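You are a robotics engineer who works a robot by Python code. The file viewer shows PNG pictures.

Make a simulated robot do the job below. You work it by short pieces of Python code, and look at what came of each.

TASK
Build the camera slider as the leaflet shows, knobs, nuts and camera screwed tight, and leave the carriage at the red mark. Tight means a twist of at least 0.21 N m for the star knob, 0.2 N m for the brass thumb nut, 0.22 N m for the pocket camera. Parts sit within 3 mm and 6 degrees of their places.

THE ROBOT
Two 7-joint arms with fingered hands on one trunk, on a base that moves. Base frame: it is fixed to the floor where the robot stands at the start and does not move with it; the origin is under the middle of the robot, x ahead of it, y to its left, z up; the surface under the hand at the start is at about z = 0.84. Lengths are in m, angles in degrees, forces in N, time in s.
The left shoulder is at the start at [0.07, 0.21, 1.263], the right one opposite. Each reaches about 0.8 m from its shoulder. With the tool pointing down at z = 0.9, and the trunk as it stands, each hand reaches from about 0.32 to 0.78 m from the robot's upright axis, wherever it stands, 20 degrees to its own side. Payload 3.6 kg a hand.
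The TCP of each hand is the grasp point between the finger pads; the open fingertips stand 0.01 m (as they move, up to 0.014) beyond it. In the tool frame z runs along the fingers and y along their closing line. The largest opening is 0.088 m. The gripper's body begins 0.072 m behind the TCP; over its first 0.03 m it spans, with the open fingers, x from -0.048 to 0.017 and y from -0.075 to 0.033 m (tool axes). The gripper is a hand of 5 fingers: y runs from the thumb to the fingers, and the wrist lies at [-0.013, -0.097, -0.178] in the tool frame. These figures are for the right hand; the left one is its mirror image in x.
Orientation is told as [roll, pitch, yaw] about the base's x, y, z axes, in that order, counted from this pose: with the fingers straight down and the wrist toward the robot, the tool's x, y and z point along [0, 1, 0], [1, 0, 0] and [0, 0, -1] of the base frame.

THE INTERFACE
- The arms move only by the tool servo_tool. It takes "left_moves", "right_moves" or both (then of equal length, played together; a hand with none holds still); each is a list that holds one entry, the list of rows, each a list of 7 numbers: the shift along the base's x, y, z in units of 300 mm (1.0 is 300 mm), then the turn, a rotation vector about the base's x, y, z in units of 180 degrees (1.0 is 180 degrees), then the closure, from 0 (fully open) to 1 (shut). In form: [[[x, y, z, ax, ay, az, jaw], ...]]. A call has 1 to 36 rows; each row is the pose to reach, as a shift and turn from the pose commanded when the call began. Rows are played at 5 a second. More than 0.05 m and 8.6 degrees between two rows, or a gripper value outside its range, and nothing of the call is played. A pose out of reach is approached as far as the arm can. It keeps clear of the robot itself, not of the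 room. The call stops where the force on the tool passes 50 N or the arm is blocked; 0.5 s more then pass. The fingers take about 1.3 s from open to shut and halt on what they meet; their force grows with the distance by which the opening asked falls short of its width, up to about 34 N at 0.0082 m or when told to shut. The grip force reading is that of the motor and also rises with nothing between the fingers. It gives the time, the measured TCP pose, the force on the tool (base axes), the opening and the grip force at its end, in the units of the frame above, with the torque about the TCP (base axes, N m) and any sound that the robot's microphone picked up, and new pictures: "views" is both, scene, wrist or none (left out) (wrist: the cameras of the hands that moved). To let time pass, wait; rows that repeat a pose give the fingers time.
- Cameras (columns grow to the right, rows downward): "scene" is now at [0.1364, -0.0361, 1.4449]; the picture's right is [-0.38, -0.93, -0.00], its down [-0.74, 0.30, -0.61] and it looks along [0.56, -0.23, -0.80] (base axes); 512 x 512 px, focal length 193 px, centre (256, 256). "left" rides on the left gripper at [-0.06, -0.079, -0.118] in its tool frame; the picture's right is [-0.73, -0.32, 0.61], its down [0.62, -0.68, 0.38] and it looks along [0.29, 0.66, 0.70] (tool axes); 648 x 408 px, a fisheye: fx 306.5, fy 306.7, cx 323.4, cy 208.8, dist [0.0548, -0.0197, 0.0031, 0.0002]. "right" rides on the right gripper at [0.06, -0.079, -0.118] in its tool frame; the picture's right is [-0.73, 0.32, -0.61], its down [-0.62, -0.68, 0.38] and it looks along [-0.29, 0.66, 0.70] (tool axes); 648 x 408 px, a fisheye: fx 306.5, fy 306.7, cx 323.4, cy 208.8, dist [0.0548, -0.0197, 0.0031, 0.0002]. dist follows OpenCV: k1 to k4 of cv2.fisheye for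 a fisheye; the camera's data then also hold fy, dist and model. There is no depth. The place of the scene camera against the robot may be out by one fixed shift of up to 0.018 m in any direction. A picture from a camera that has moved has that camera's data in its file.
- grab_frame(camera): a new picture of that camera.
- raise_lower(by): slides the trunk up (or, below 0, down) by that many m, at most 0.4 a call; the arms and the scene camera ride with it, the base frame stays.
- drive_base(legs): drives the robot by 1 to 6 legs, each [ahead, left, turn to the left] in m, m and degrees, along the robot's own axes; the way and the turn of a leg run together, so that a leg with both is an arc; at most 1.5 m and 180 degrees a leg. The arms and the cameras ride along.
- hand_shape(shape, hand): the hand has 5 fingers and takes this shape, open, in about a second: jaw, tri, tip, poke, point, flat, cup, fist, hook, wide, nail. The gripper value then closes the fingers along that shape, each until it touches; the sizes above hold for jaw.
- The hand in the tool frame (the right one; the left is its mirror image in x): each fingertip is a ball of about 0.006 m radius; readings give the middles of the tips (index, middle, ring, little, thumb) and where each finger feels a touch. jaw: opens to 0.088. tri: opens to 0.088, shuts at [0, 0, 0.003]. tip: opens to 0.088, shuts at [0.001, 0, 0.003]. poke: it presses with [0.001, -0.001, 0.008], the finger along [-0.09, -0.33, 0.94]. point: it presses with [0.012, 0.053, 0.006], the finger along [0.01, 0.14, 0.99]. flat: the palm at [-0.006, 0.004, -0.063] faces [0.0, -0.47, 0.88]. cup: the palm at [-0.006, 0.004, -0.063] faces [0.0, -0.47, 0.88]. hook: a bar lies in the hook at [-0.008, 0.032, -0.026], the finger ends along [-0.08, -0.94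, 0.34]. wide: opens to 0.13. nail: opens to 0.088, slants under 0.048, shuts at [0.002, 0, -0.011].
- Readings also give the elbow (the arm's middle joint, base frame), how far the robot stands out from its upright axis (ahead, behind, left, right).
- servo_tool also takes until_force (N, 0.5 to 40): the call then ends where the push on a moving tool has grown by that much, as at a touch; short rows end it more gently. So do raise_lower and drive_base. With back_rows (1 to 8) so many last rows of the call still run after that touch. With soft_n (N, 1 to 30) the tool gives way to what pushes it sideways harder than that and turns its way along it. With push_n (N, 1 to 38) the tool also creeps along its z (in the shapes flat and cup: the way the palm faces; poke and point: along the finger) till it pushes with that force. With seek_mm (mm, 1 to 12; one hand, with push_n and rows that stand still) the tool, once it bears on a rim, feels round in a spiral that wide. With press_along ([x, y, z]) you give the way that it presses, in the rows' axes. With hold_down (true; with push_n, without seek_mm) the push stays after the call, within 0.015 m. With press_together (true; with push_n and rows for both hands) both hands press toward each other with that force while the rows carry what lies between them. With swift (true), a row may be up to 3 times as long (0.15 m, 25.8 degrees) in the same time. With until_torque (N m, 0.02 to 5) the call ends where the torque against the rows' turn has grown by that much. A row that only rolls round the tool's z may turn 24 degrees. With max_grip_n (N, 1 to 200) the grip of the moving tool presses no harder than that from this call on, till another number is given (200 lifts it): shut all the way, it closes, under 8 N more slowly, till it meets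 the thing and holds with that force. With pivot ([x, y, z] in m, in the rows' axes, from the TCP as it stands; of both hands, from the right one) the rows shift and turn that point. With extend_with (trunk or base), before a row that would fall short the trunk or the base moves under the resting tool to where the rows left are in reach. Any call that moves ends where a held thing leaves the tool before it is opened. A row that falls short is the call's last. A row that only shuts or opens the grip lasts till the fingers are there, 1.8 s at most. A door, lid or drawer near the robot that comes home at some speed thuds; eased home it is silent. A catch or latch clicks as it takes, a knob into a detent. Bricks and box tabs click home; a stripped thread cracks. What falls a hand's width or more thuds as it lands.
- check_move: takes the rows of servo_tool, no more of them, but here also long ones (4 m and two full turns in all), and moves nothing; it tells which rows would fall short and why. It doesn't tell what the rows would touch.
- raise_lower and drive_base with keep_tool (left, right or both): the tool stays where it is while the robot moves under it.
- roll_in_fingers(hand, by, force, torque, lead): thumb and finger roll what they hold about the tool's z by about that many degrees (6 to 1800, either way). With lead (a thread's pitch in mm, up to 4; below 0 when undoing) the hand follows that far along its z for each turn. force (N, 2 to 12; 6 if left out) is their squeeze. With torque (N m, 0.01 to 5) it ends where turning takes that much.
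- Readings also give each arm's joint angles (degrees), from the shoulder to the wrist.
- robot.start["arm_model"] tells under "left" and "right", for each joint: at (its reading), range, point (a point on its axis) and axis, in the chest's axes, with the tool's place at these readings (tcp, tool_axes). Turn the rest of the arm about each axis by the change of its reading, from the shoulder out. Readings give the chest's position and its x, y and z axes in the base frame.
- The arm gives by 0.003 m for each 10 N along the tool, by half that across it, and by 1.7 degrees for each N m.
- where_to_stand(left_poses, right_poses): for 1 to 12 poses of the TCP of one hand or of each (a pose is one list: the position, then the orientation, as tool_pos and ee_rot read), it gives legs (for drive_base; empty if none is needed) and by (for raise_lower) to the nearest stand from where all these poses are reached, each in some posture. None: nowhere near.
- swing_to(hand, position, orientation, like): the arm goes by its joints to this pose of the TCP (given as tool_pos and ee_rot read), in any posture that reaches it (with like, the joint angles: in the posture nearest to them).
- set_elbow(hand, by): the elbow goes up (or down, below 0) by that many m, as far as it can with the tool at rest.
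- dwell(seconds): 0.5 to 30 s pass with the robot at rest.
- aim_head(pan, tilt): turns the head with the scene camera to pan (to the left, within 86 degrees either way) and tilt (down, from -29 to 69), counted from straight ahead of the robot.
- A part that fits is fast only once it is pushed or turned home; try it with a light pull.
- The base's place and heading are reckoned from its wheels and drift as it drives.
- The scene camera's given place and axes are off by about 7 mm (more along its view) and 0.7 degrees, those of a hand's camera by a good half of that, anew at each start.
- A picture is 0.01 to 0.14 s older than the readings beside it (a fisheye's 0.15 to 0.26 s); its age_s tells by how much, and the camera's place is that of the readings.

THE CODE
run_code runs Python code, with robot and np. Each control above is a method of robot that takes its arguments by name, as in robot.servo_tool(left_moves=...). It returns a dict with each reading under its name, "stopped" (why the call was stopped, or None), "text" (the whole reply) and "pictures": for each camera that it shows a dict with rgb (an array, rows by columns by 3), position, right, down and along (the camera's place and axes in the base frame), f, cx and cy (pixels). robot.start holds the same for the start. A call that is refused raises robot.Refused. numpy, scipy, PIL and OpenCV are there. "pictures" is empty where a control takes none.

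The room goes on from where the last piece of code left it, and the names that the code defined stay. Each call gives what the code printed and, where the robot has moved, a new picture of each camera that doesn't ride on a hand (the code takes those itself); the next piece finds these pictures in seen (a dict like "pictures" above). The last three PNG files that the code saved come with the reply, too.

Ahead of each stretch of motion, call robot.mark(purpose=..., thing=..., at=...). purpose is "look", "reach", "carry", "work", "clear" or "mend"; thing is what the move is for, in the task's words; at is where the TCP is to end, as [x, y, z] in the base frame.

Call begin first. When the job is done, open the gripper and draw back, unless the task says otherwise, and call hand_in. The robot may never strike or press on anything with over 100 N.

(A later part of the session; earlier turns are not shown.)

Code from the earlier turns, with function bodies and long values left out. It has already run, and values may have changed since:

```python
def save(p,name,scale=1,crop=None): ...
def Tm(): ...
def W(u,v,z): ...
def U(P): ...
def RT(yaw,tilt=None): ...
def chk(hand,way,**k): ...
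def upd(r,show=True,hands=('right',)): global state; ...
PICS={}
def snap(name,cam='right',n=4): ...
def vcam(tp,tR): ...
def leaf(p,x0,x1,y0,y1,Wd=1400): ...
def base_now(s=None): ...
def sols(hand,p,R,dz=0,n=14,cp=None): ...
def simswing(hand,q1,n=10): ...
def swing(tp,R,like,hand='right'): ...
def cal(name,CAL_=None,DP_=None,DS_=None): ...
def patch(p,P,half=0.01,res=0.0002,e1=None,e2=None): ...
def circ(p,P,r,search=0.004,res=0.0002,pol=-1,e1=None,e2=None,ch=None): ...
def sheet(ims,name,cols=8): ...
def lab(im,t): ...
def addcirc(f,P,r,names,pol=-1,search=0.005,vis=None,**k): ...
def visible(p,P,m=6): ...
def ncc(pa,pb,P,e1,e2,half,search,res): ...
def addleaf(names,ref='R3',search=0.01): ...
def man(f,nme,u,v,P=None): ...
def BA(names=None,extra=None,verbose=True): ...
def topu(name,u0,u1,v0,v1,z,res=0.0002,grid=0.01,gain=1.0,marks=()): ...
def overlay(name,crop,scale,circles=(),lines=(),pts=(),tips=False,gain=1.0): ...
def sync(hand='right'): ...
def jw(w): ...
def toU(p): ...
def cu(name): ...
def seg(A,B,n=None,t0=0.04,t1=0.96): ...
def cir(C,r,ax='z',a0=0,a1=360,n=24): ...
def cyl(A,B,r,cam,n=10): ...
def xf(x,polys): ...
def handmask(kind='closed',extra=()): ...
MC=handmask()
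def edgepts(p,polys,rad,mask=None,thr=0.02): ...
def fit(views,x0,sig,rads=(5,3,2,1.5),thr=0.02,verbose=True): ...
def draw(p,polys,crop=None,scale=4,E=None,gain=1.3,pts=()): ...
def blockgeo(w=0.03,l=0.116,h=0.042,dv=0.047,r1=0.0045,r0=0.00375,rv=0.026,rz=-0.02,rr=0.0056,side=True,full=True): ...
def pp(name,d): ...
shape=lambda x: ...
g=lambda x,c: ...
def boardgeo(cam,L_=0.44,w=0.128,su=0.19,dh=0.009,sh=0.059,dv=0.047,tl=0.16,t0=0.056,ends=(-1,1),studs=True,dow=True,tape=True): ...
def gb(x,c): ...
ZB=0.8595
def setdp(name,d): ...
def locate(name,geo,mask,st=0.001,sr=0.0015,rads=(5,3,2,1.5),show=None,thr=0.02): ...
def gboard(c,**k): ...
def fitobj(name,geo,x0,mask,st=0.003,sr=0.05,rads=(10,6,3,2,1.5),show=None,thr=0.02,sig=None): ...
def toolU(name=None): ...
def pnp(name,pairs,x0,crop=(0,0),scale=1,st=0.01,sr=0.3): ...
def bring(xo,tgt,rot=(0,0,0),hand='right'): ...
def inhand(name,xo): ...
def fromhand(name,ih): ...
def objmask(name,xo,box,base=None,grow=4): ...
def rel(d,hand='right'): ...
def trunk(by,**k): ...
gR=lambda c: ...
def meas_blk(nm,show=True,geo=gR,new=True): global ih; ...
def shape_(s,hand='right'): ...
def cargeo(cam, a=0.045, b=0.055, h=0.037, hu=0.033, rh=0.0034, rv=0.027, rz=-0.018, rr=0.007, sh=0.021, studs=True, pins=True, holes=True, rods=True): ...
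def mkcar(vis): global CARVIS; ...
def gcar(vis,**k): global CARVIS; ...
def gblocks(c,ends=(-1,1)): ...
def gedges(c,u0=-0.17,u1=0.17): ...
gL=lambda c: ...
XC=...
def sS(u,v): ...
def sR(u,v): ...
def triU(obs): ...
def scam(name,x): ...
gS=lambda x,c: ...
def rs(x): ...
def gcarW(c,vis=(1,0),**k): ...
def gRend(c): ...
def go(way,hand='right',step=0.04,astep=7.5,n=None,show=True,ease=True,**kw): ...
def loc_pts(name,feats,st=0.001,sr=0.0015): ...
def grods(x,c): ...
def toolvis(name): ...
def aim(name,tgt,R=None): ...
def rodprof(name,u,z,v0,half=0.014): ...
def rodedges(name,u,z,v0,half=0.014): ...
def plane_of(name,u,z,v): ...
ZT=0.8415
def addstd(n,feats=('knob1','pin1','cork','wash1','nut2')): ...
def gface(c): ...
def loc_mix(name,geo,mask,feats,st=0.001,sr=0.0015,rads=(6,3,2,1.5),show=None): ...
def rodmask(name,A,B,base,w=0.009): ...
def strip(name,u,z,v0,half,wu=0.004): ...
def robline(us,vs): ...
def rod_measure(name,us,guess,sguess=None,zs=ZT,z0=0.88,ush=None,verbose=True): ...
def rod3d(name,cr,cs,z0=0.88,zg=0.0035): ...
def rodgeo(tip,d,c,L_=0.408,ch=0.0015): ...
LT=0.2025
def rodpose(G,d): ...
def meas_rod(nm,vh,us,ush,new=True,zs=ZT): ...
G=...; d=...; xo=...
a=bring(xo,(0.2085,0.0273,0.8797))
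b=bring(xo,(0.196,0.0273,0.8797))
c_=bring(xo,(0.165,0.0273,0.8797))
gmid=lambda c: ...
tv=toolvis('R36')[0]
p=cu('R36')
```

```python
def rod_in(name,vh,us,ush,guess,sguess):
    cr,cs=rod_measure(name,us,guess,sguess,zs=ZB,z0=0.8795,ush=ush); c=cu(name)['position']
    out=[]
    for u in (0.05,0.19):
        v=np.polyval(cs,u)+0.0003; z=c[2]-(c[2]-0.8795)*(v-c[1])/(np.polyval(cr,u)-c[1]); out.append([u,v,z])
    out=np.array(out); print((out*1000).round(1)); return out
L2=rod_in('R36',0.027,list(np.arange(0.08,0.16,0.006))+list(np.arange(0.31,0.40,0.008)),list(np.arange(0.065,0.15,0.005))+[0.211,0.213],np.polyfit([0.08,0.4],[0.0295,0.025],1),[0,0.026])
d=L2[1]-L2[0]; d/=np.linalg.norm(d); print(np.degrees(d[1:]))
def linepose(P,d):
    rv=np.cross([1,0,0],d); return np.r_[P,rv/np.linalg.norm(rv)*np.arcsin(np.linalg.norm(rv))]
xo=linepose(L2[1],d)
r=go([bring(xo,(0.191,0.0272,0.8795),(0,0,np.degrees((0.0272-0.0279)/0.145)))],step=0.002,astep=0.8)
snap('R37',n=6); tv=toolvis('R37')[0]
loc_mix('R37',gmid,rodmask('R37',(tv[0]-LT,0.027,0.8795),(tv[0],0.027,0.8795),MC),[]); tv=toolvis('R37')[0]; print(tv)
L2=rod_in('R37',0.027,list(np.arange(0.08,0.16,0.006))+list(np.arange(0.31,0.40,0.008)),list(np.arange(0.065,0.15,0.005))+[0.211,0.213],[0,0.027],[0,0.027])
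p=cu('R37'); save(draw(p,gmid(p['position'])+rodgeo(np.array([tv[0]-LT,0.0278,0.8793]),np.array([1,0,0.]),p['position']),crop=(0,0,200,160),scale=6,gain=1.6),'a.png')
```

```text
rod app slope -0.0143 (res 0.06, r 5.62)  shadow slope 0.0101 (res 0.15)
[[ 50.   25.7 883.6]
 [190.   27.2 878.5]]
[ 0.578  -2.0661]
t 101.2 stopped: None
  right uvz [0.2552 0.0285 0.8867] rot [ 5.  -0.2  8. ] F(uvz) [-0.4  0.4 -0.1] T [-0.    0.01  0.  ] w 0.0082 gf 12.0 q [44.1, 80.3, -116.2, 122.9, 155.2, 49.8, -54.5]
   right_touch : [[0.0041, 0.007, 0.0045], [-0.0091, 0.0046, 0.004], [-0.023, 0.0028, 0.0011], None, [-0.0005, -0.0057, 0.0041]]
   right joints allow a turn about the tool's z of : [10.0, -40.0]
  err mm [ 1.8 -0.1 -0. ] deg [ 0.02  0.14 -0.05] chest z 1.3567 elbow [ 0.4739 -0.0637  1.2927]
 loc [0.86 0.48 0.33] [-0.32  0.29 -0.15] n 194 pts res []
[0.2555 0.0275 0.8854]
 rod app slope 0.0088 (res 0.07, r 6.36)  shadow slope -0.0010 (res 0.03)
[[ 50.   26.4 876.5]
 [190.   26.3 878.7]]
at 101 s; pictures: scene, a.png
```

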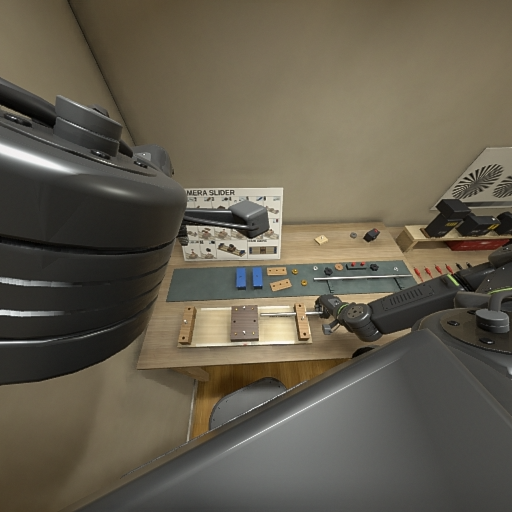

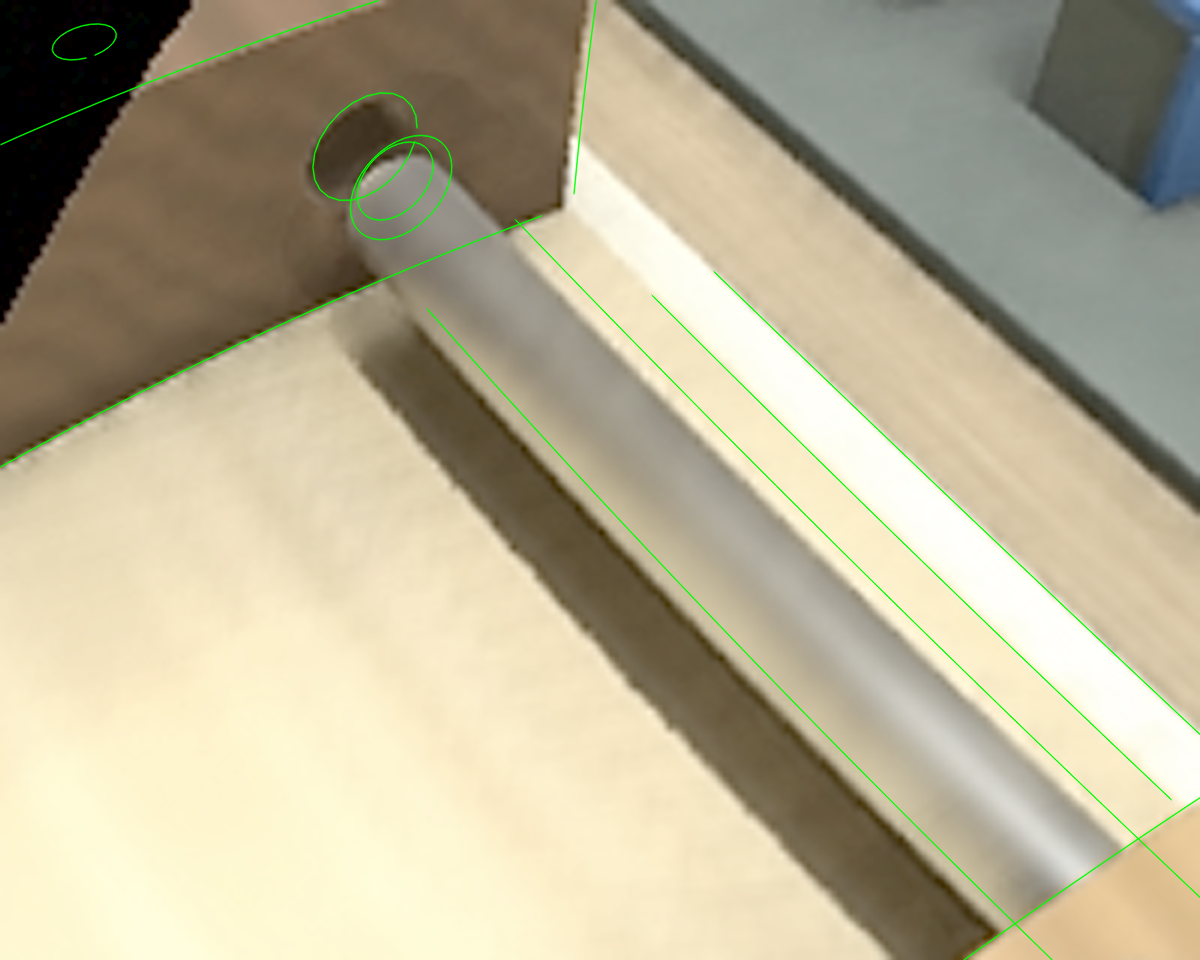

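```python
p=cu('R37')
gm2=lambda c:gblocks(c,(1,))[:5]+[seg((0.06,0.0645,ZB),(0.15,0.0645,ZB),12),seg((0.06,0.0558,ZB),(0.15,0.0558,ZB),12)]+gcarW(c,studs=False,holes=False)+gedges(c,0.05,0.17)
loc_mix('R37',gm2,rodmask('R37',(tv[0]-LT+0.008,0.027,0.8795),(tv[0],0.027,0.8795),MC,0.007),[],rads=(4,3,2,1.5)); tv=toolvis('R37')[0]; print(tv)
L2=rod_in('R37',0.027,list(np.arange(0.08,0.16,0.006))+list(np.arange(0.31,0.40,0.008)),list(np.arange(0.065,0.15,0.005))+[0.211,0.213],[0,0.027],[0,0.027])
p=cu('R37'); d=L2[1]-L2[0]; d/=np.linalg.norm(d); tip=L2[0]+d*(tv[0]-LT-0.05)
save(draw(p,gm2(p['position'])+rodgeo(tip,d,p['position']),crop=(0,0,400,330),scale=3.4,gain=1.4),'a.png')
Ch=circ(cal('R37'),W(0.0453,0.0278,0.879),0.0063,0.003,e1=Tm()[:,1],e2=-Tm()[:,2]); print(U(Ch[0]),Ch[1]); save(Ch[3],'b.png',3)
```

```text
loc [0.8  0.61 0.32] [-0.35  0.26 -0.11] n 274 pts res []
[0.2555 0.0276 0.8854]
 rod app slope 0.0099 (res 0.07, r 6.35)  shadow slope -0.0001 (res 0.01)
[[ 50.   26.3 876.5]
 [190.   26.3 878.7]]
[0.0453 0.0263 0.8799] 0.004773672548167333
at 101 s; pictures: a.png, b.png
```

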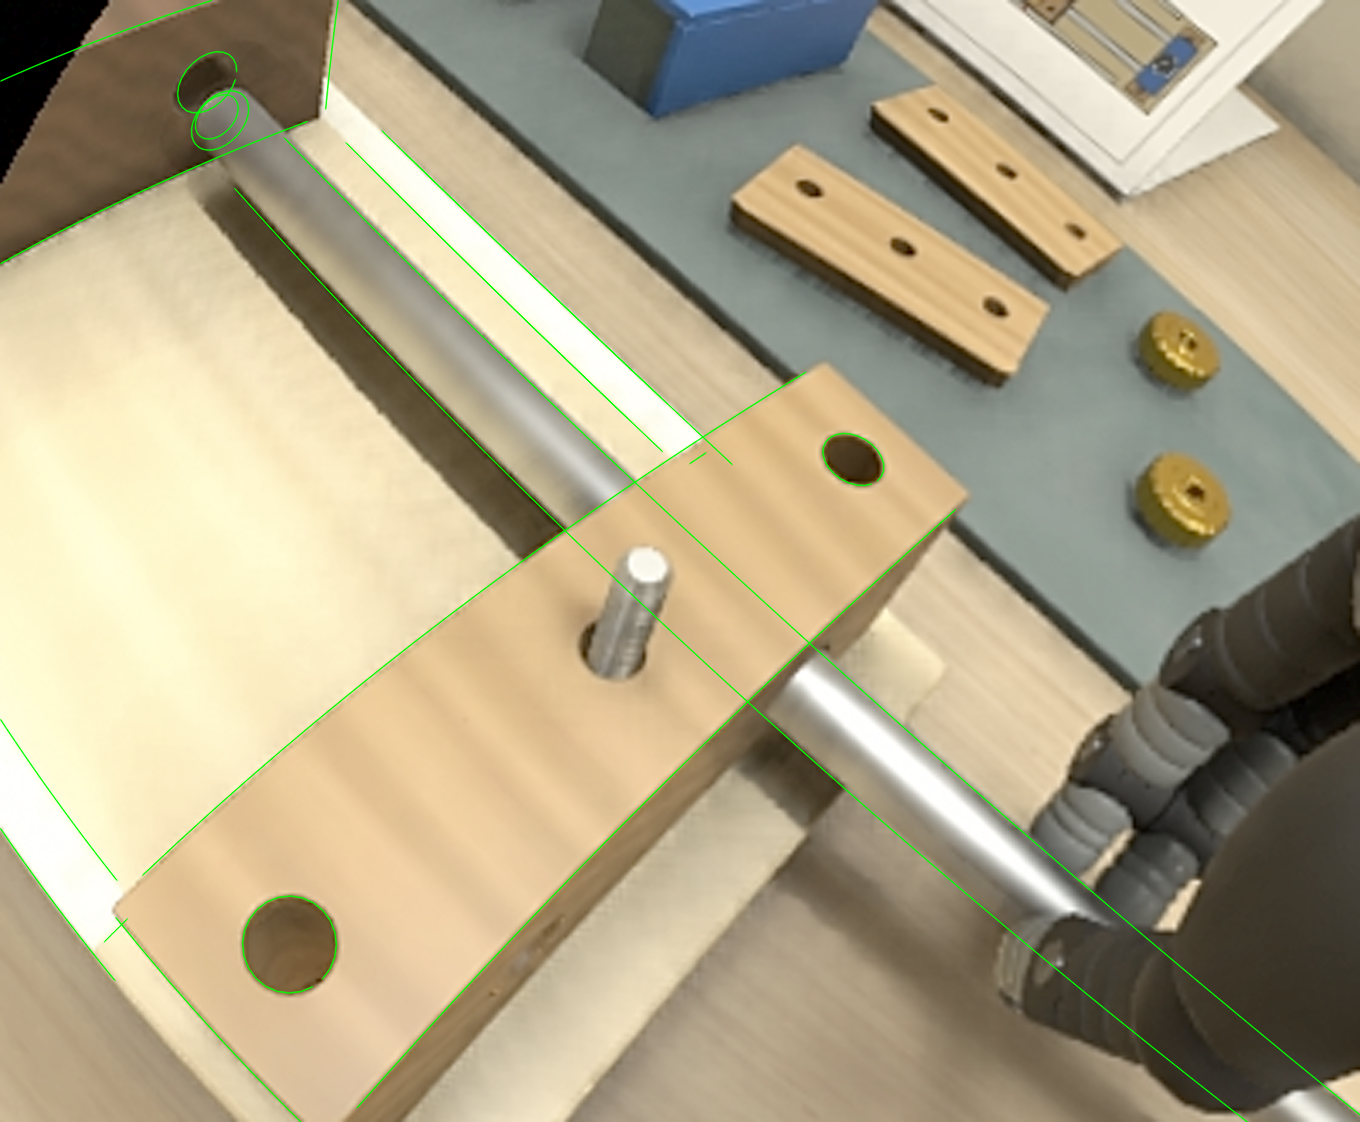

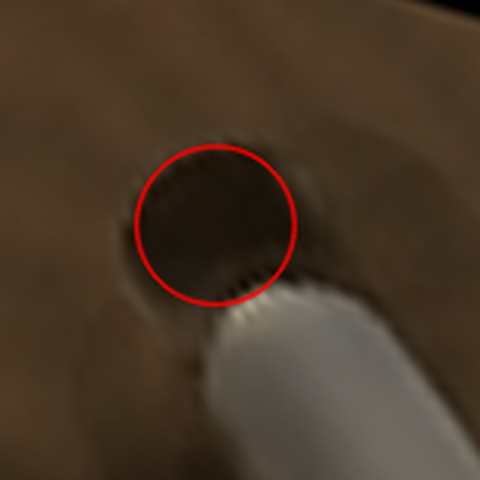

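```python
xo=linepose(L2[1],d)
a=bring(xo,(0.187,0.0264,0.8787)); b=bring(xo,(0.175,0.0264,0.8787)); c_=bring(xo,(0.163,0.0264,0.8787))
r=go([a+(None,0.001),b+(None,0.002),c_+(None,0.004)],until_force=3)
snap('R38',n=6); tv=toolvis('R38')[0]
loc_mix('R38',gm2,rodmask('R38',(0.05,0.027,0.8795),(tv[0],0.027,0.8795),MC,0.007),[],rads=(6,4,3,2,1.5)); tv=toolvis('R38')[0]; print(tv)
p=cu('R38'); save(draw(p,gm2(p['position']),crop=(0,0,400,330),scale=3.4,gain=1.4),'a.png')
```

```text
t 104.3 stopped: None
  right uvz [0.226  0.0285 0.8856] rot [ 6.  -0.1  7.8] F(uvz) [-0.1 -1.1 -0.6] T [ 0.    0.02 -0.02] w 0.0083 gf 12.3 q [47.4, 76.2, -118.9, 123.7, 157.5, 53.4, -54.4]
   right_touch : [[0.0049, 0.0075, 0.0041], [-0.009, 0.0051, 0.0048], [-0.0239, 0.0033, 0.0012], None, [-0.0016, -0.0055, 0.0034]]
   right joints allow a turn about the tool's z of : [10.0, -50.0]
  err mm [-0.5 -0.2 -0.1] deg [-0.22  0.22 -0.25] chest z 1.357 elbow [ 0.4649 -0.0485  1.2808]
 loc [ 1.61 -1.3  -0.07] [-0.03 -0.01 -0.06] n 322 pts res []
[0.2299 0.0283 0.8845]
at 104 s; pictures: scene, a.png
```

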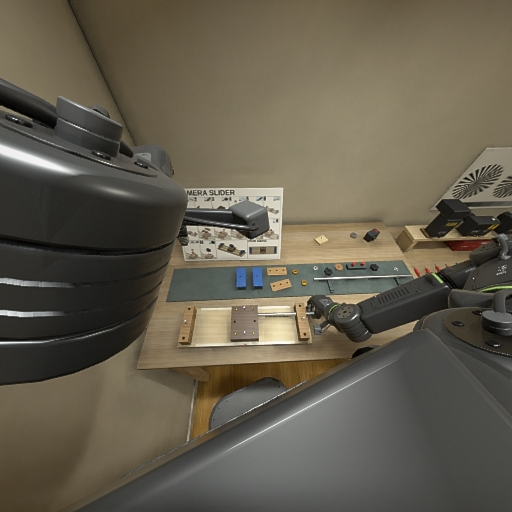

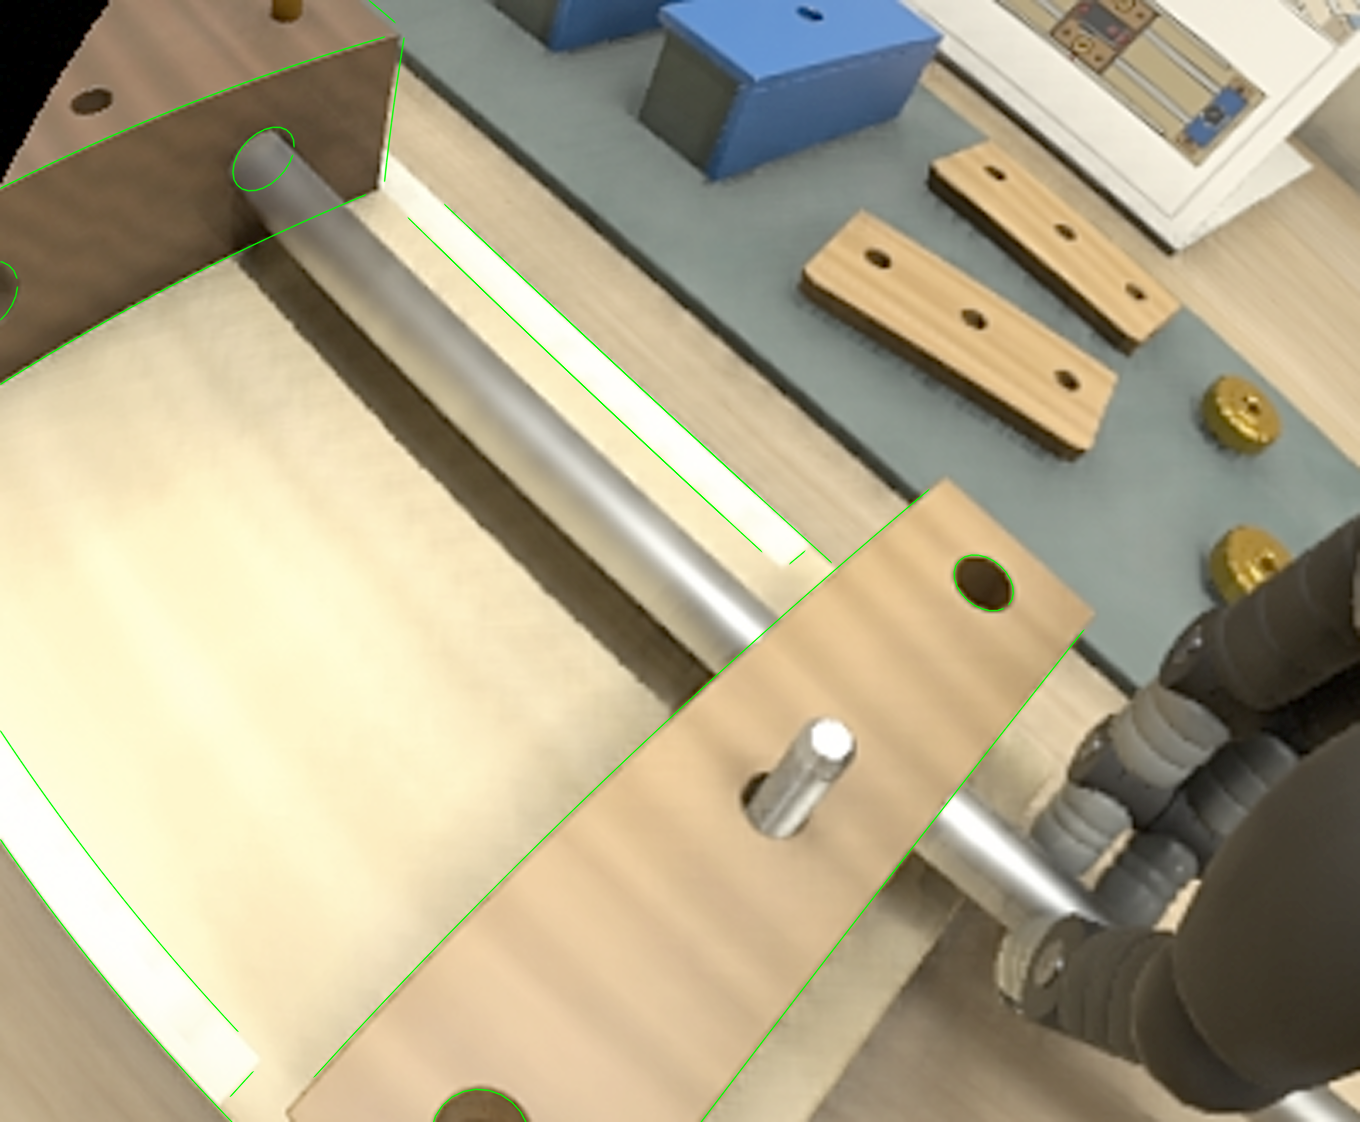

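```python
robot.mark(purpose='reach',thing='rod, its rear end',at=list(W(0.458,0.0205,0.8815)))
r=go([(None,None,jw(0.03))],show=False)
RP=RT(3,[0,14,0])
a=aim('R38',(0.40,0.0275,0.884),RP); b=aim('R38',(0.46,0.0275,0.882),RP); c_=aim('R38',(0.46,0.021,0.8815),RP)
r=go([a+(None,0.04),b+(None,0.03),c_+(0.93,0.002)])
r=upd(robot.dwell(seconds=0.5)); print(r['right_fingertips'])
snap('R39',n=6); ok,vis=addstd('R39'); loc_pts('R39',ok); tv,Rv=toolvis('R39'); print(tv,[(tv+Rv@np.array(t)).round(4) for t in r['right_fingertips']])
p=cu('R39'); save(overlay('R39',(0,0,460,380),3,tips=True,gain=1.2),'a.png')
save(np.vstack([topu('R39',0.30,0.50,0.0,0.06,ZT,res=0.0002),topu('R39',0.30,0.50,0.0,0.06,0.8785,res=0.0002)]),'b.png')
```

```text
t 109.1 stopped: None
  right uvz [0.4585 0.0202 0.8814] rot [13.7 -0.3  2.8] F(uvz) [ 0.4  0.1 -0.6] T [0.   0.   0.02] w 0.0073 gf 0.1 q [36.4, 93.4, -121.0, 94.1, 90.8, 34.2, 19.5]
   right joints allow a turn about the tool's z of : [40.0, -290.0]
  err mm [ 0.8 -1.1 -1. ] deg [-0.66 -0.02 -0.21] chest z 1.3563 elbow [ 0.5056 -0.1071  1.3429]
t 109.6 stopped: None
  right uvz [0.4585 0.0202 0.8814] rot [13.7 -0.3  2.8] F(uvz) [-0.9  0.3  0.6] T [-0.    0.03  0.02] w 0.006 gf 0.0 q [36.4, 93.4, -121.0, 94.1, 90.8, 34.2, 19.5]
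   left_mean force : [0.12, -0.15, -0.14]
   right_mean force : [-0.01, 0.33, -0.34]
[[0.0047, 0.0092, 0.004], [-0.0091, 0.0084, 0.0044], [-0.0237, 0.009, -0.0009], [-0.035, 0.0117, -0.0103], [0.0, -0.0106, 0.0023]]
 loc [-0.29 -0.99  0.35] [ 0.02 -0.16  0.09] res 1.22
[0.4606 0.0201 0.8829] [array([0.4546, 0.029 , 0.8802]), array([0.468 , 0.0289, 0.8766]), array([0.4834, 0.0303, 0.8783]), array([0.4964, 0.0336, 0.8848]), array([0.4606, 0.0095, 0.8806])]
at 110 s; pictures: scene, a.png, b.png
```

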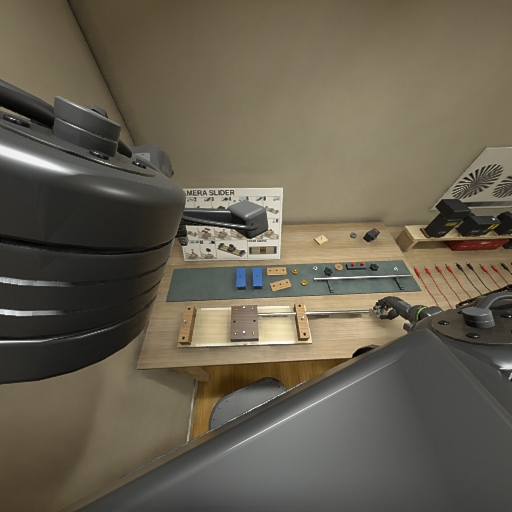

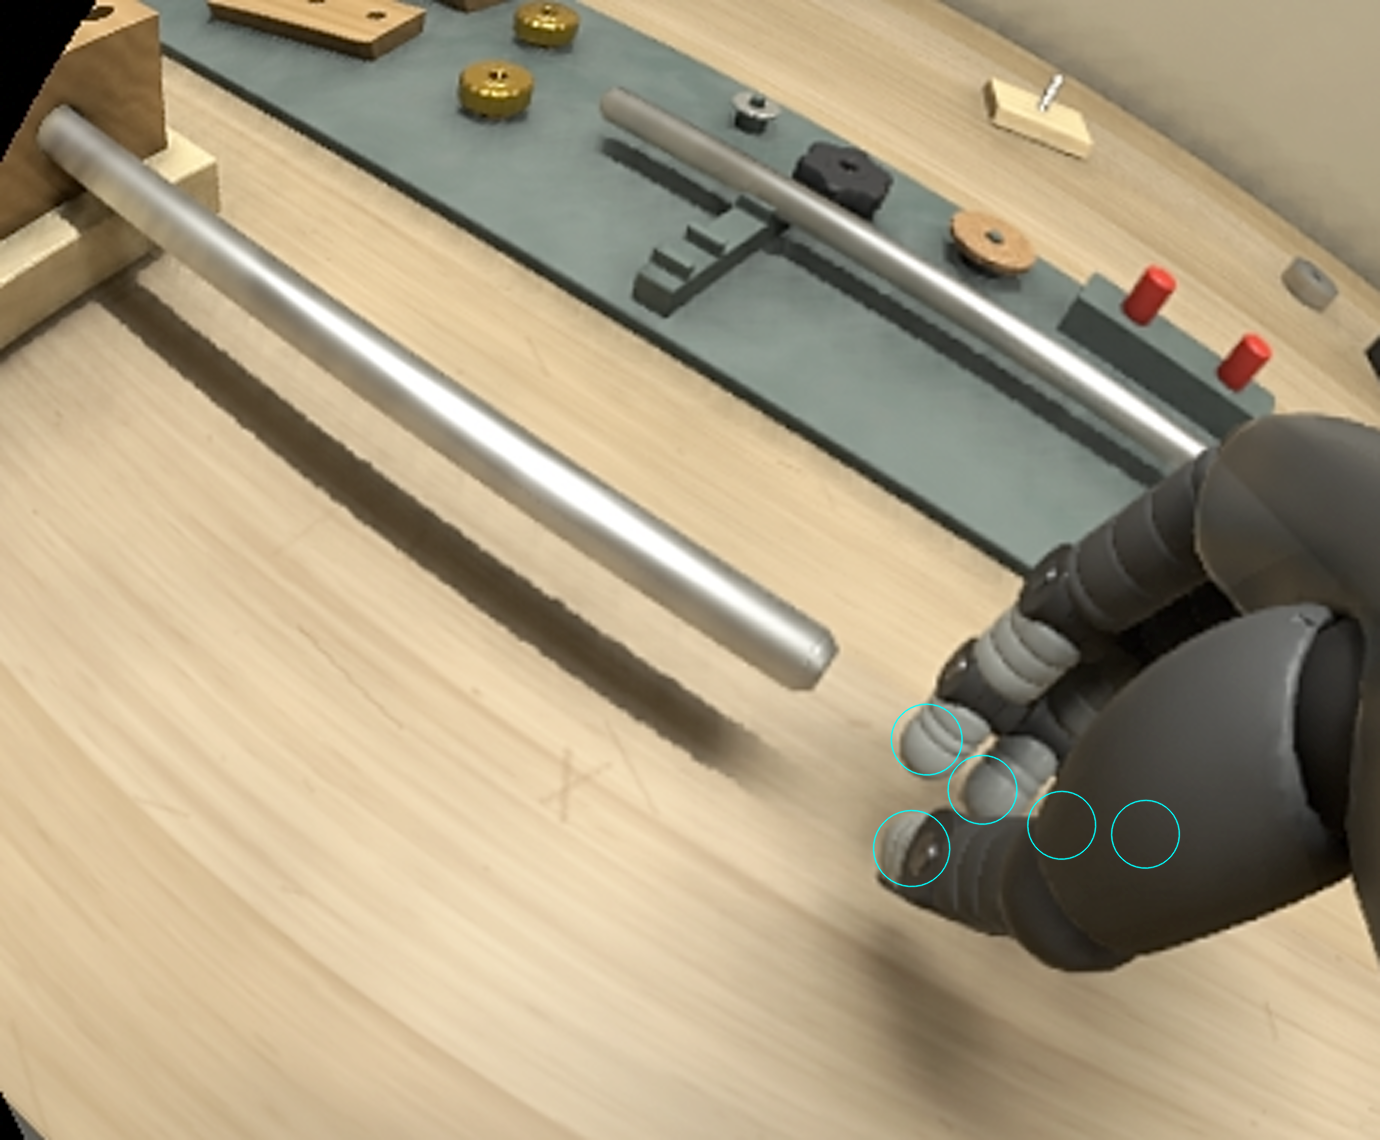

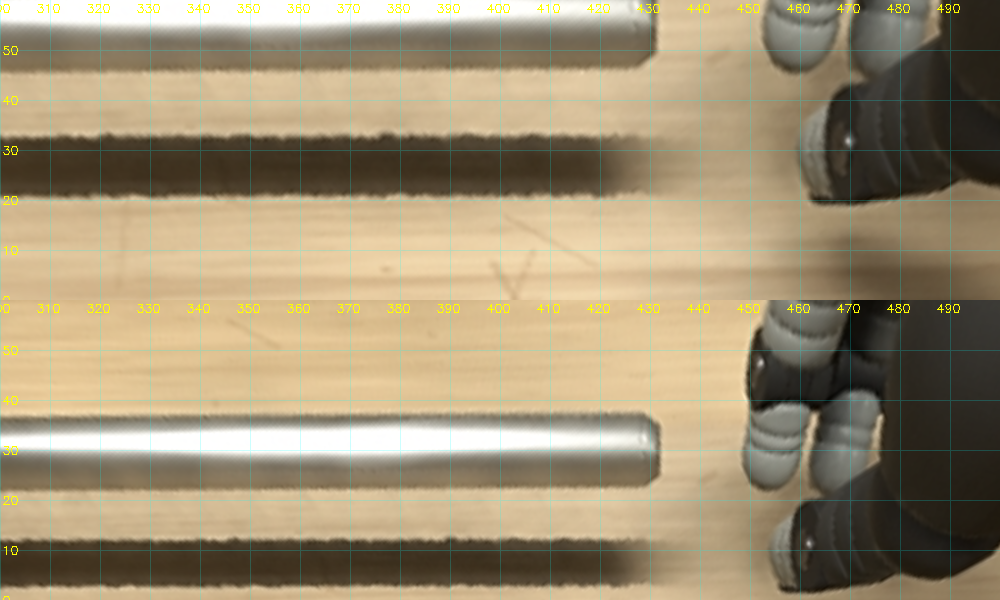

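```python
RP2=RT(3,[0,30,0])
a=aim('R39',(0.44,0.0190,0.8818),RT(3,[0,16,0])); b=aim('R39',(0.255,0.0188,0.8805),RP2); c_=aim('R39',(0.226,0.0188,0.8805),RP2)
chk('right',[a,b,c_,aim('R39',(0.213,0.0188,0.8805),RP2)])
robot.mark(purpose='work',thing='rod, pushed home',at=list(W(0.214,0.019,0.8805)))
r=go([a+(None,0.005),b+(None,0.008)],until_force=3.5)
snap('R40',n=6); tv=toolvis('R40')[0]
loc_mix('R40',gm2,rodmask('R40',(-0.17,0.027,0.8795),(tv[0],0.027,0.8795),MC,0.007),[],rads=(6,4,3,2,1.5)); tv,Rv=toolvis('R40'); print(tv,(tv+Rv@np.array(r['right_fingertips'][0])))
p=cu('R40'); save(draw(p,gm2(p['position'])+gblocks(p['position'],(-1,)),crop=(0,0,440,340),scale=3.1,gain=1.3),'a.png')
```

```text
8 every row is in reach
right fingertips at the last pose, as now bent (base frame): [[0.4, -0.286, 0.88], [0.396, -0.298, 0.873], [0.392, -0.311, 0.869], [0.389, -0.327, 0.872], [0.38, -0.285, 0.878]]
t 118.6 stopped: None
  right uvz [0.2525 0.02   0.8802] rot [30.1 -1.6  2.2] F(uvz) [-0.1  1.4  0.2] T [-0.02 -0.02  0.03] w 0.006 gf 0.1 q [45.4, 80.9, -126.1, 112.5, 114.9, 42.1, -0.4]
   right joints allow a turn about the tool's z of : [40.0, -290.0]
  err mm [-0.2 -0.  -0.2] deg [-0.41 -0.02 -0.32] chest z 1.3541 elbow [ 0.4772 -0.0707  1.2916]
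 loc [ 1.   -1.01 -2.51] [-0.04 -0.13 -0.05] n 368 pts res []
[0.2563 0.0193 0.8786] [0.2498 0.0283 0.8777]
at 119 s; pictures: scene, a.png
```

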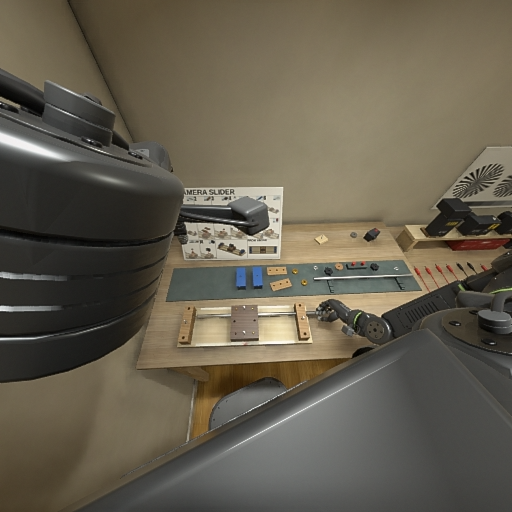

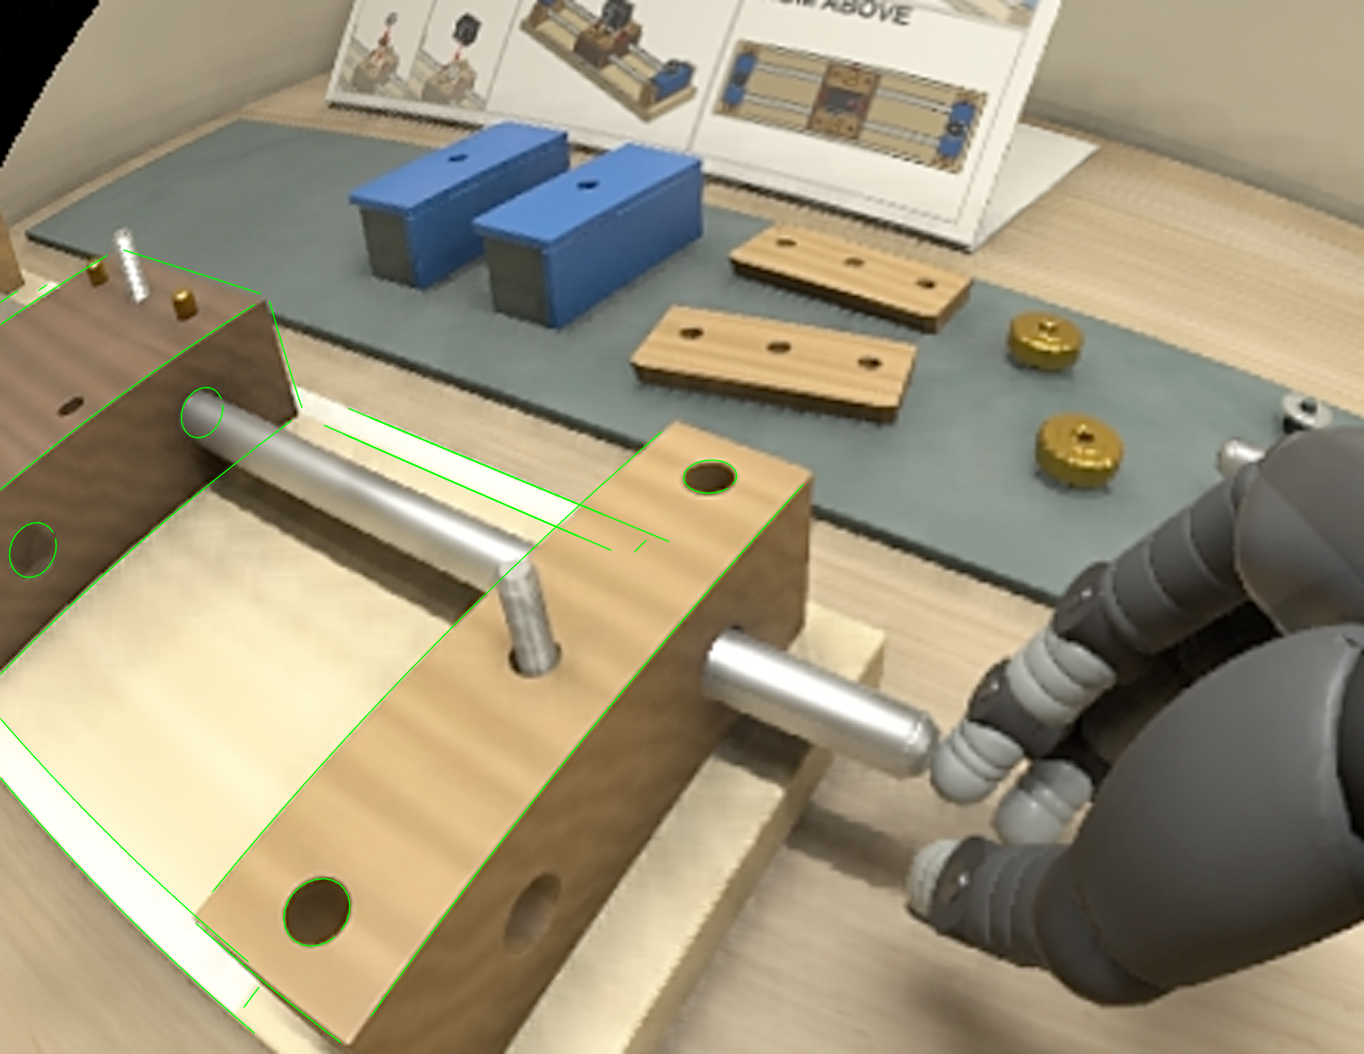

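```python
r=go([(rel((-0.012,-0.0005,0.0013)),None,None,0.004),(rel((-0.022,-0.0007,0.0013)),None,None,0.002),(rel((-0.042,-0.0007,0.0013)),None,None,0.003)],until_force=4)
snap('R41',n=6); tv=toolvis('R41')[0]
loc_mix('R41',gm2,rodmask('R41',(-0.17,0.027,0.8795),(tv[0],0.027,0.8795),MC,0.007),[],rads=(6,4,3,2,1.5)); tv,Rv=toolvis('R41'); print(tv,(tv+Rv@np.array(r['right_fingertips'][0])))
p=cu('R41'); save(draw(p,gm2(p['position'])+gblocks(p['position'],(-1,)),crop=(0,0,440,340),scale=3.1,gain=1.3),'a.png')
snap('S5','scene',n=8); save(PICS['S5'],'b.png',8,(170,295,330,355))
```

```text
t 120.4 stopped: stopped in row 7 (right hand): the force on the tool changed by as much as was asked; the commanded pose now lies on the row's line, as far along as the tool got
  right uvz [0.2413 0.0191 0.8806] rot [30.2 -1.5  2.2] F(uvz) [ 3.8  0.5 -1.5] T [ 0.01 -0.05 -0.06] w 0.0064 gf 0.0 q [45.3, 80.0, -125.5, 113.8, 117.9, 42.6, -3.3]
   right_touch : [[0.0088, 0.0086, 0.0071], None, None, None, None]
   right joints allow a turn about the tool's z of : [30.0, -290.0]
   stopped in row 7 (right hand) : the force on the tool changed by as much as was asked; the commanded pose now lies on the row's line, as far along as the tool got
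  (CMD reset to measured)
  err mm [30.6 -0.1 -1.1] deg [-0.51  0.08 -0.32] chest z 1.3541 elbow [ 0.4775 -0.0635  1.289 ]
 loc [ 0.61  0.43 -1.31] [-0.3   0.04  0.09] n 378 pts res []
[0.2439 0.0199 0.8796] [0.2382 0.0281 0.8799]
at 120 s; pictures: scene, a.png, b.png
```

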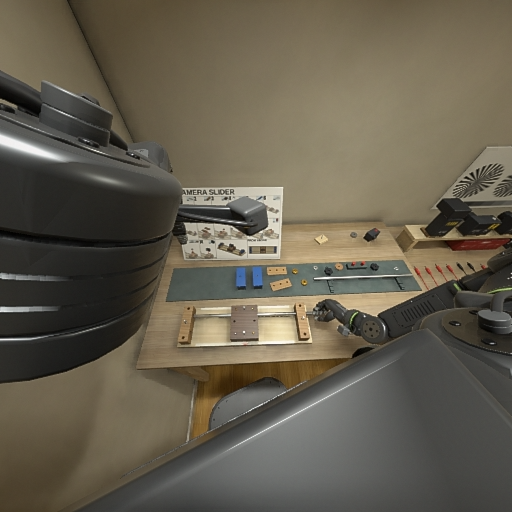

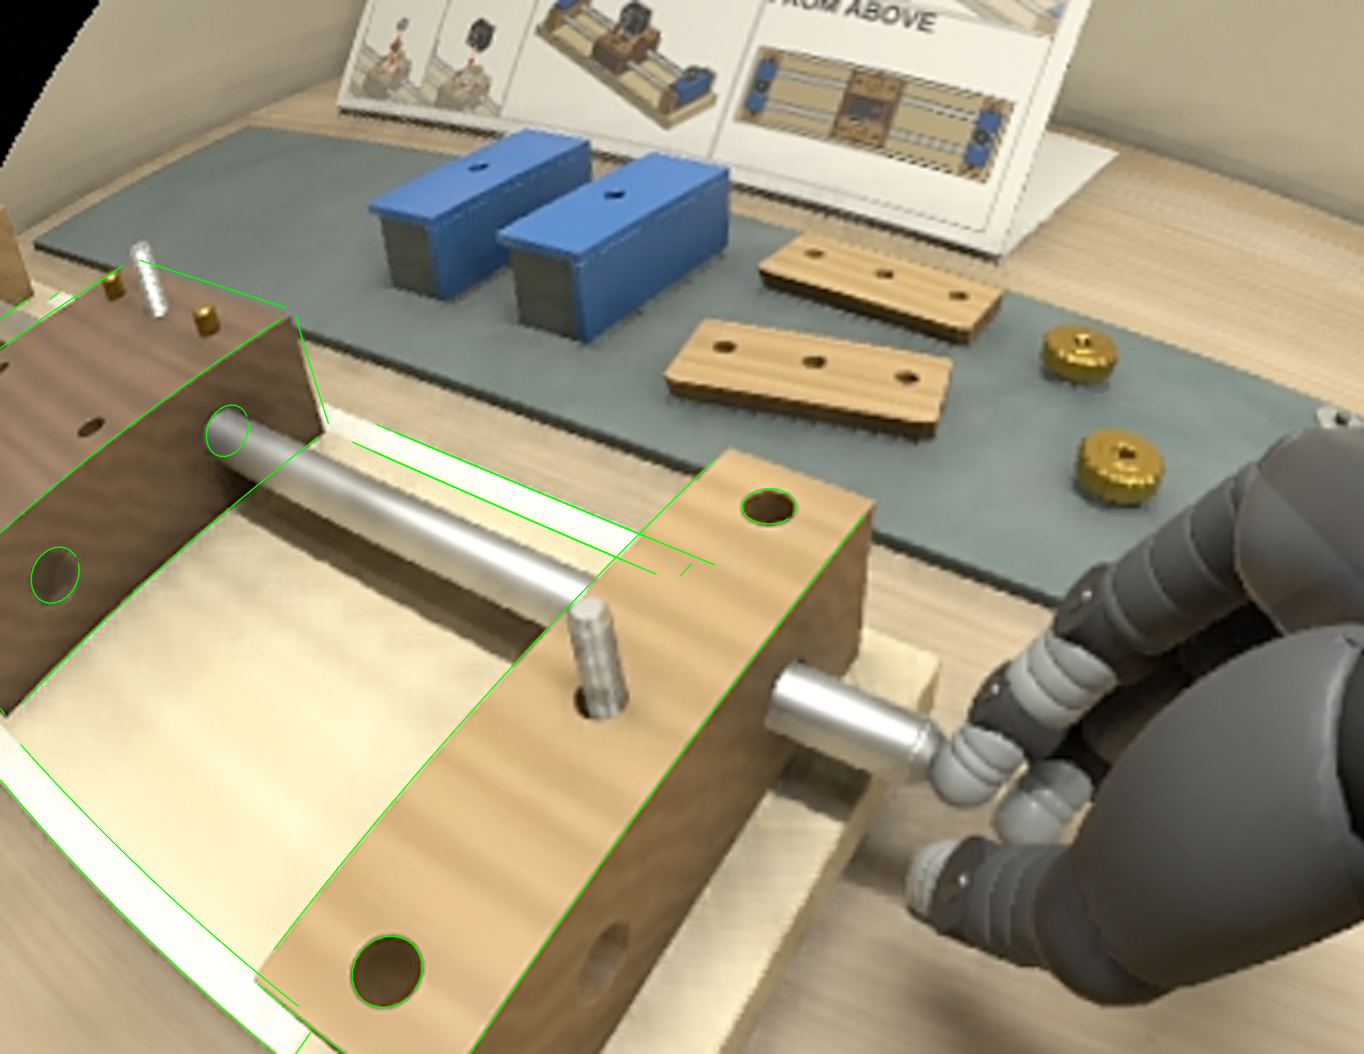

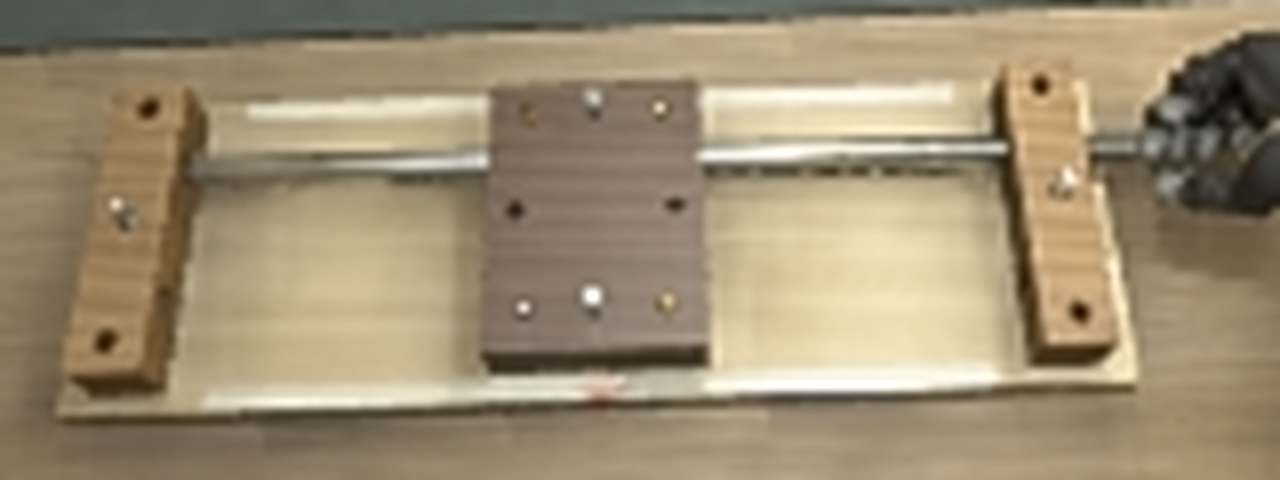

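```python
for n in ['R40','R41']:
    L2=rod_in(n,0.027,list(np.arange(0.075,0.14,0.004))+[0.212,0.216,0.22],list(np.arange(0.06,0.125,0.004))+[0.211,0.213],[0,0.027],[0,0.027])
    xo=fitobj(n,gcar((1,0)),XC,rodmask(n,(0.05,0.027,0.8795),(0.24,0.027,0.8795),MC,0.007),rads=(4,3,2,1.5),thr=0.012,sig=[0.003,0.003,0.0005,0.002,0.002,0.02])
pS=cu('S5'); 
loc_mix('S5',lambda c:gedges(c)+gblocks(c)+gcarW(c,vis=(0,-1),studs=False),None,[],st=0.002,sr=0.003,rads=(3,2,1.5))
save(np.vstack([topu('S5',-0.22,0.26,-0.01,0.07,0.8795,res=0.00035),topu('R41',-0.22,0.26,-0.01,0.07,0.8795,res=0.00035),topu('R41',-0.22,0.26,-0.01,0.07,ZB,res=0.00035)]),'a.png')
save(overlay('R41',(0,40,110,150),9,gain=1.3),'b.png')
```

```text
rod app slope 0.0014 (res 0.07, r 6.65)  shadow slope -0.0027 (res 0.04)
[[ 50.   27.1 876.7]
 [190.   26.8 877.5]]
fit n 119 med|e| 0.16 inl 0.91
 obj mm [ -2.43   0.99 894.97] deg [0.01 0.09 0.58] sd [0.45 0.22 0.23] [0.09 0.09 0.21]
 rod app slope 0.0251 (res 0.33, r 6.66)  shadow slope -0.0001 (res 0.03)
[[ 50.   26.5 875.5]
 [190.   26.5 880.7]]
fit n 132 med|e| 0.13 inl 0.91
 obj mm [ -2.16   0.4  894.83] deg [-0.09 -0.02  0.57] sd [0.38 0.19 0.21] [0.09 0.08 0.18]
 loc [ 2.37  1.64 -2.61] [0.01 0.09 0.15] n 682 pts res []
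at 120 s; pictures: a.png, b.png
```

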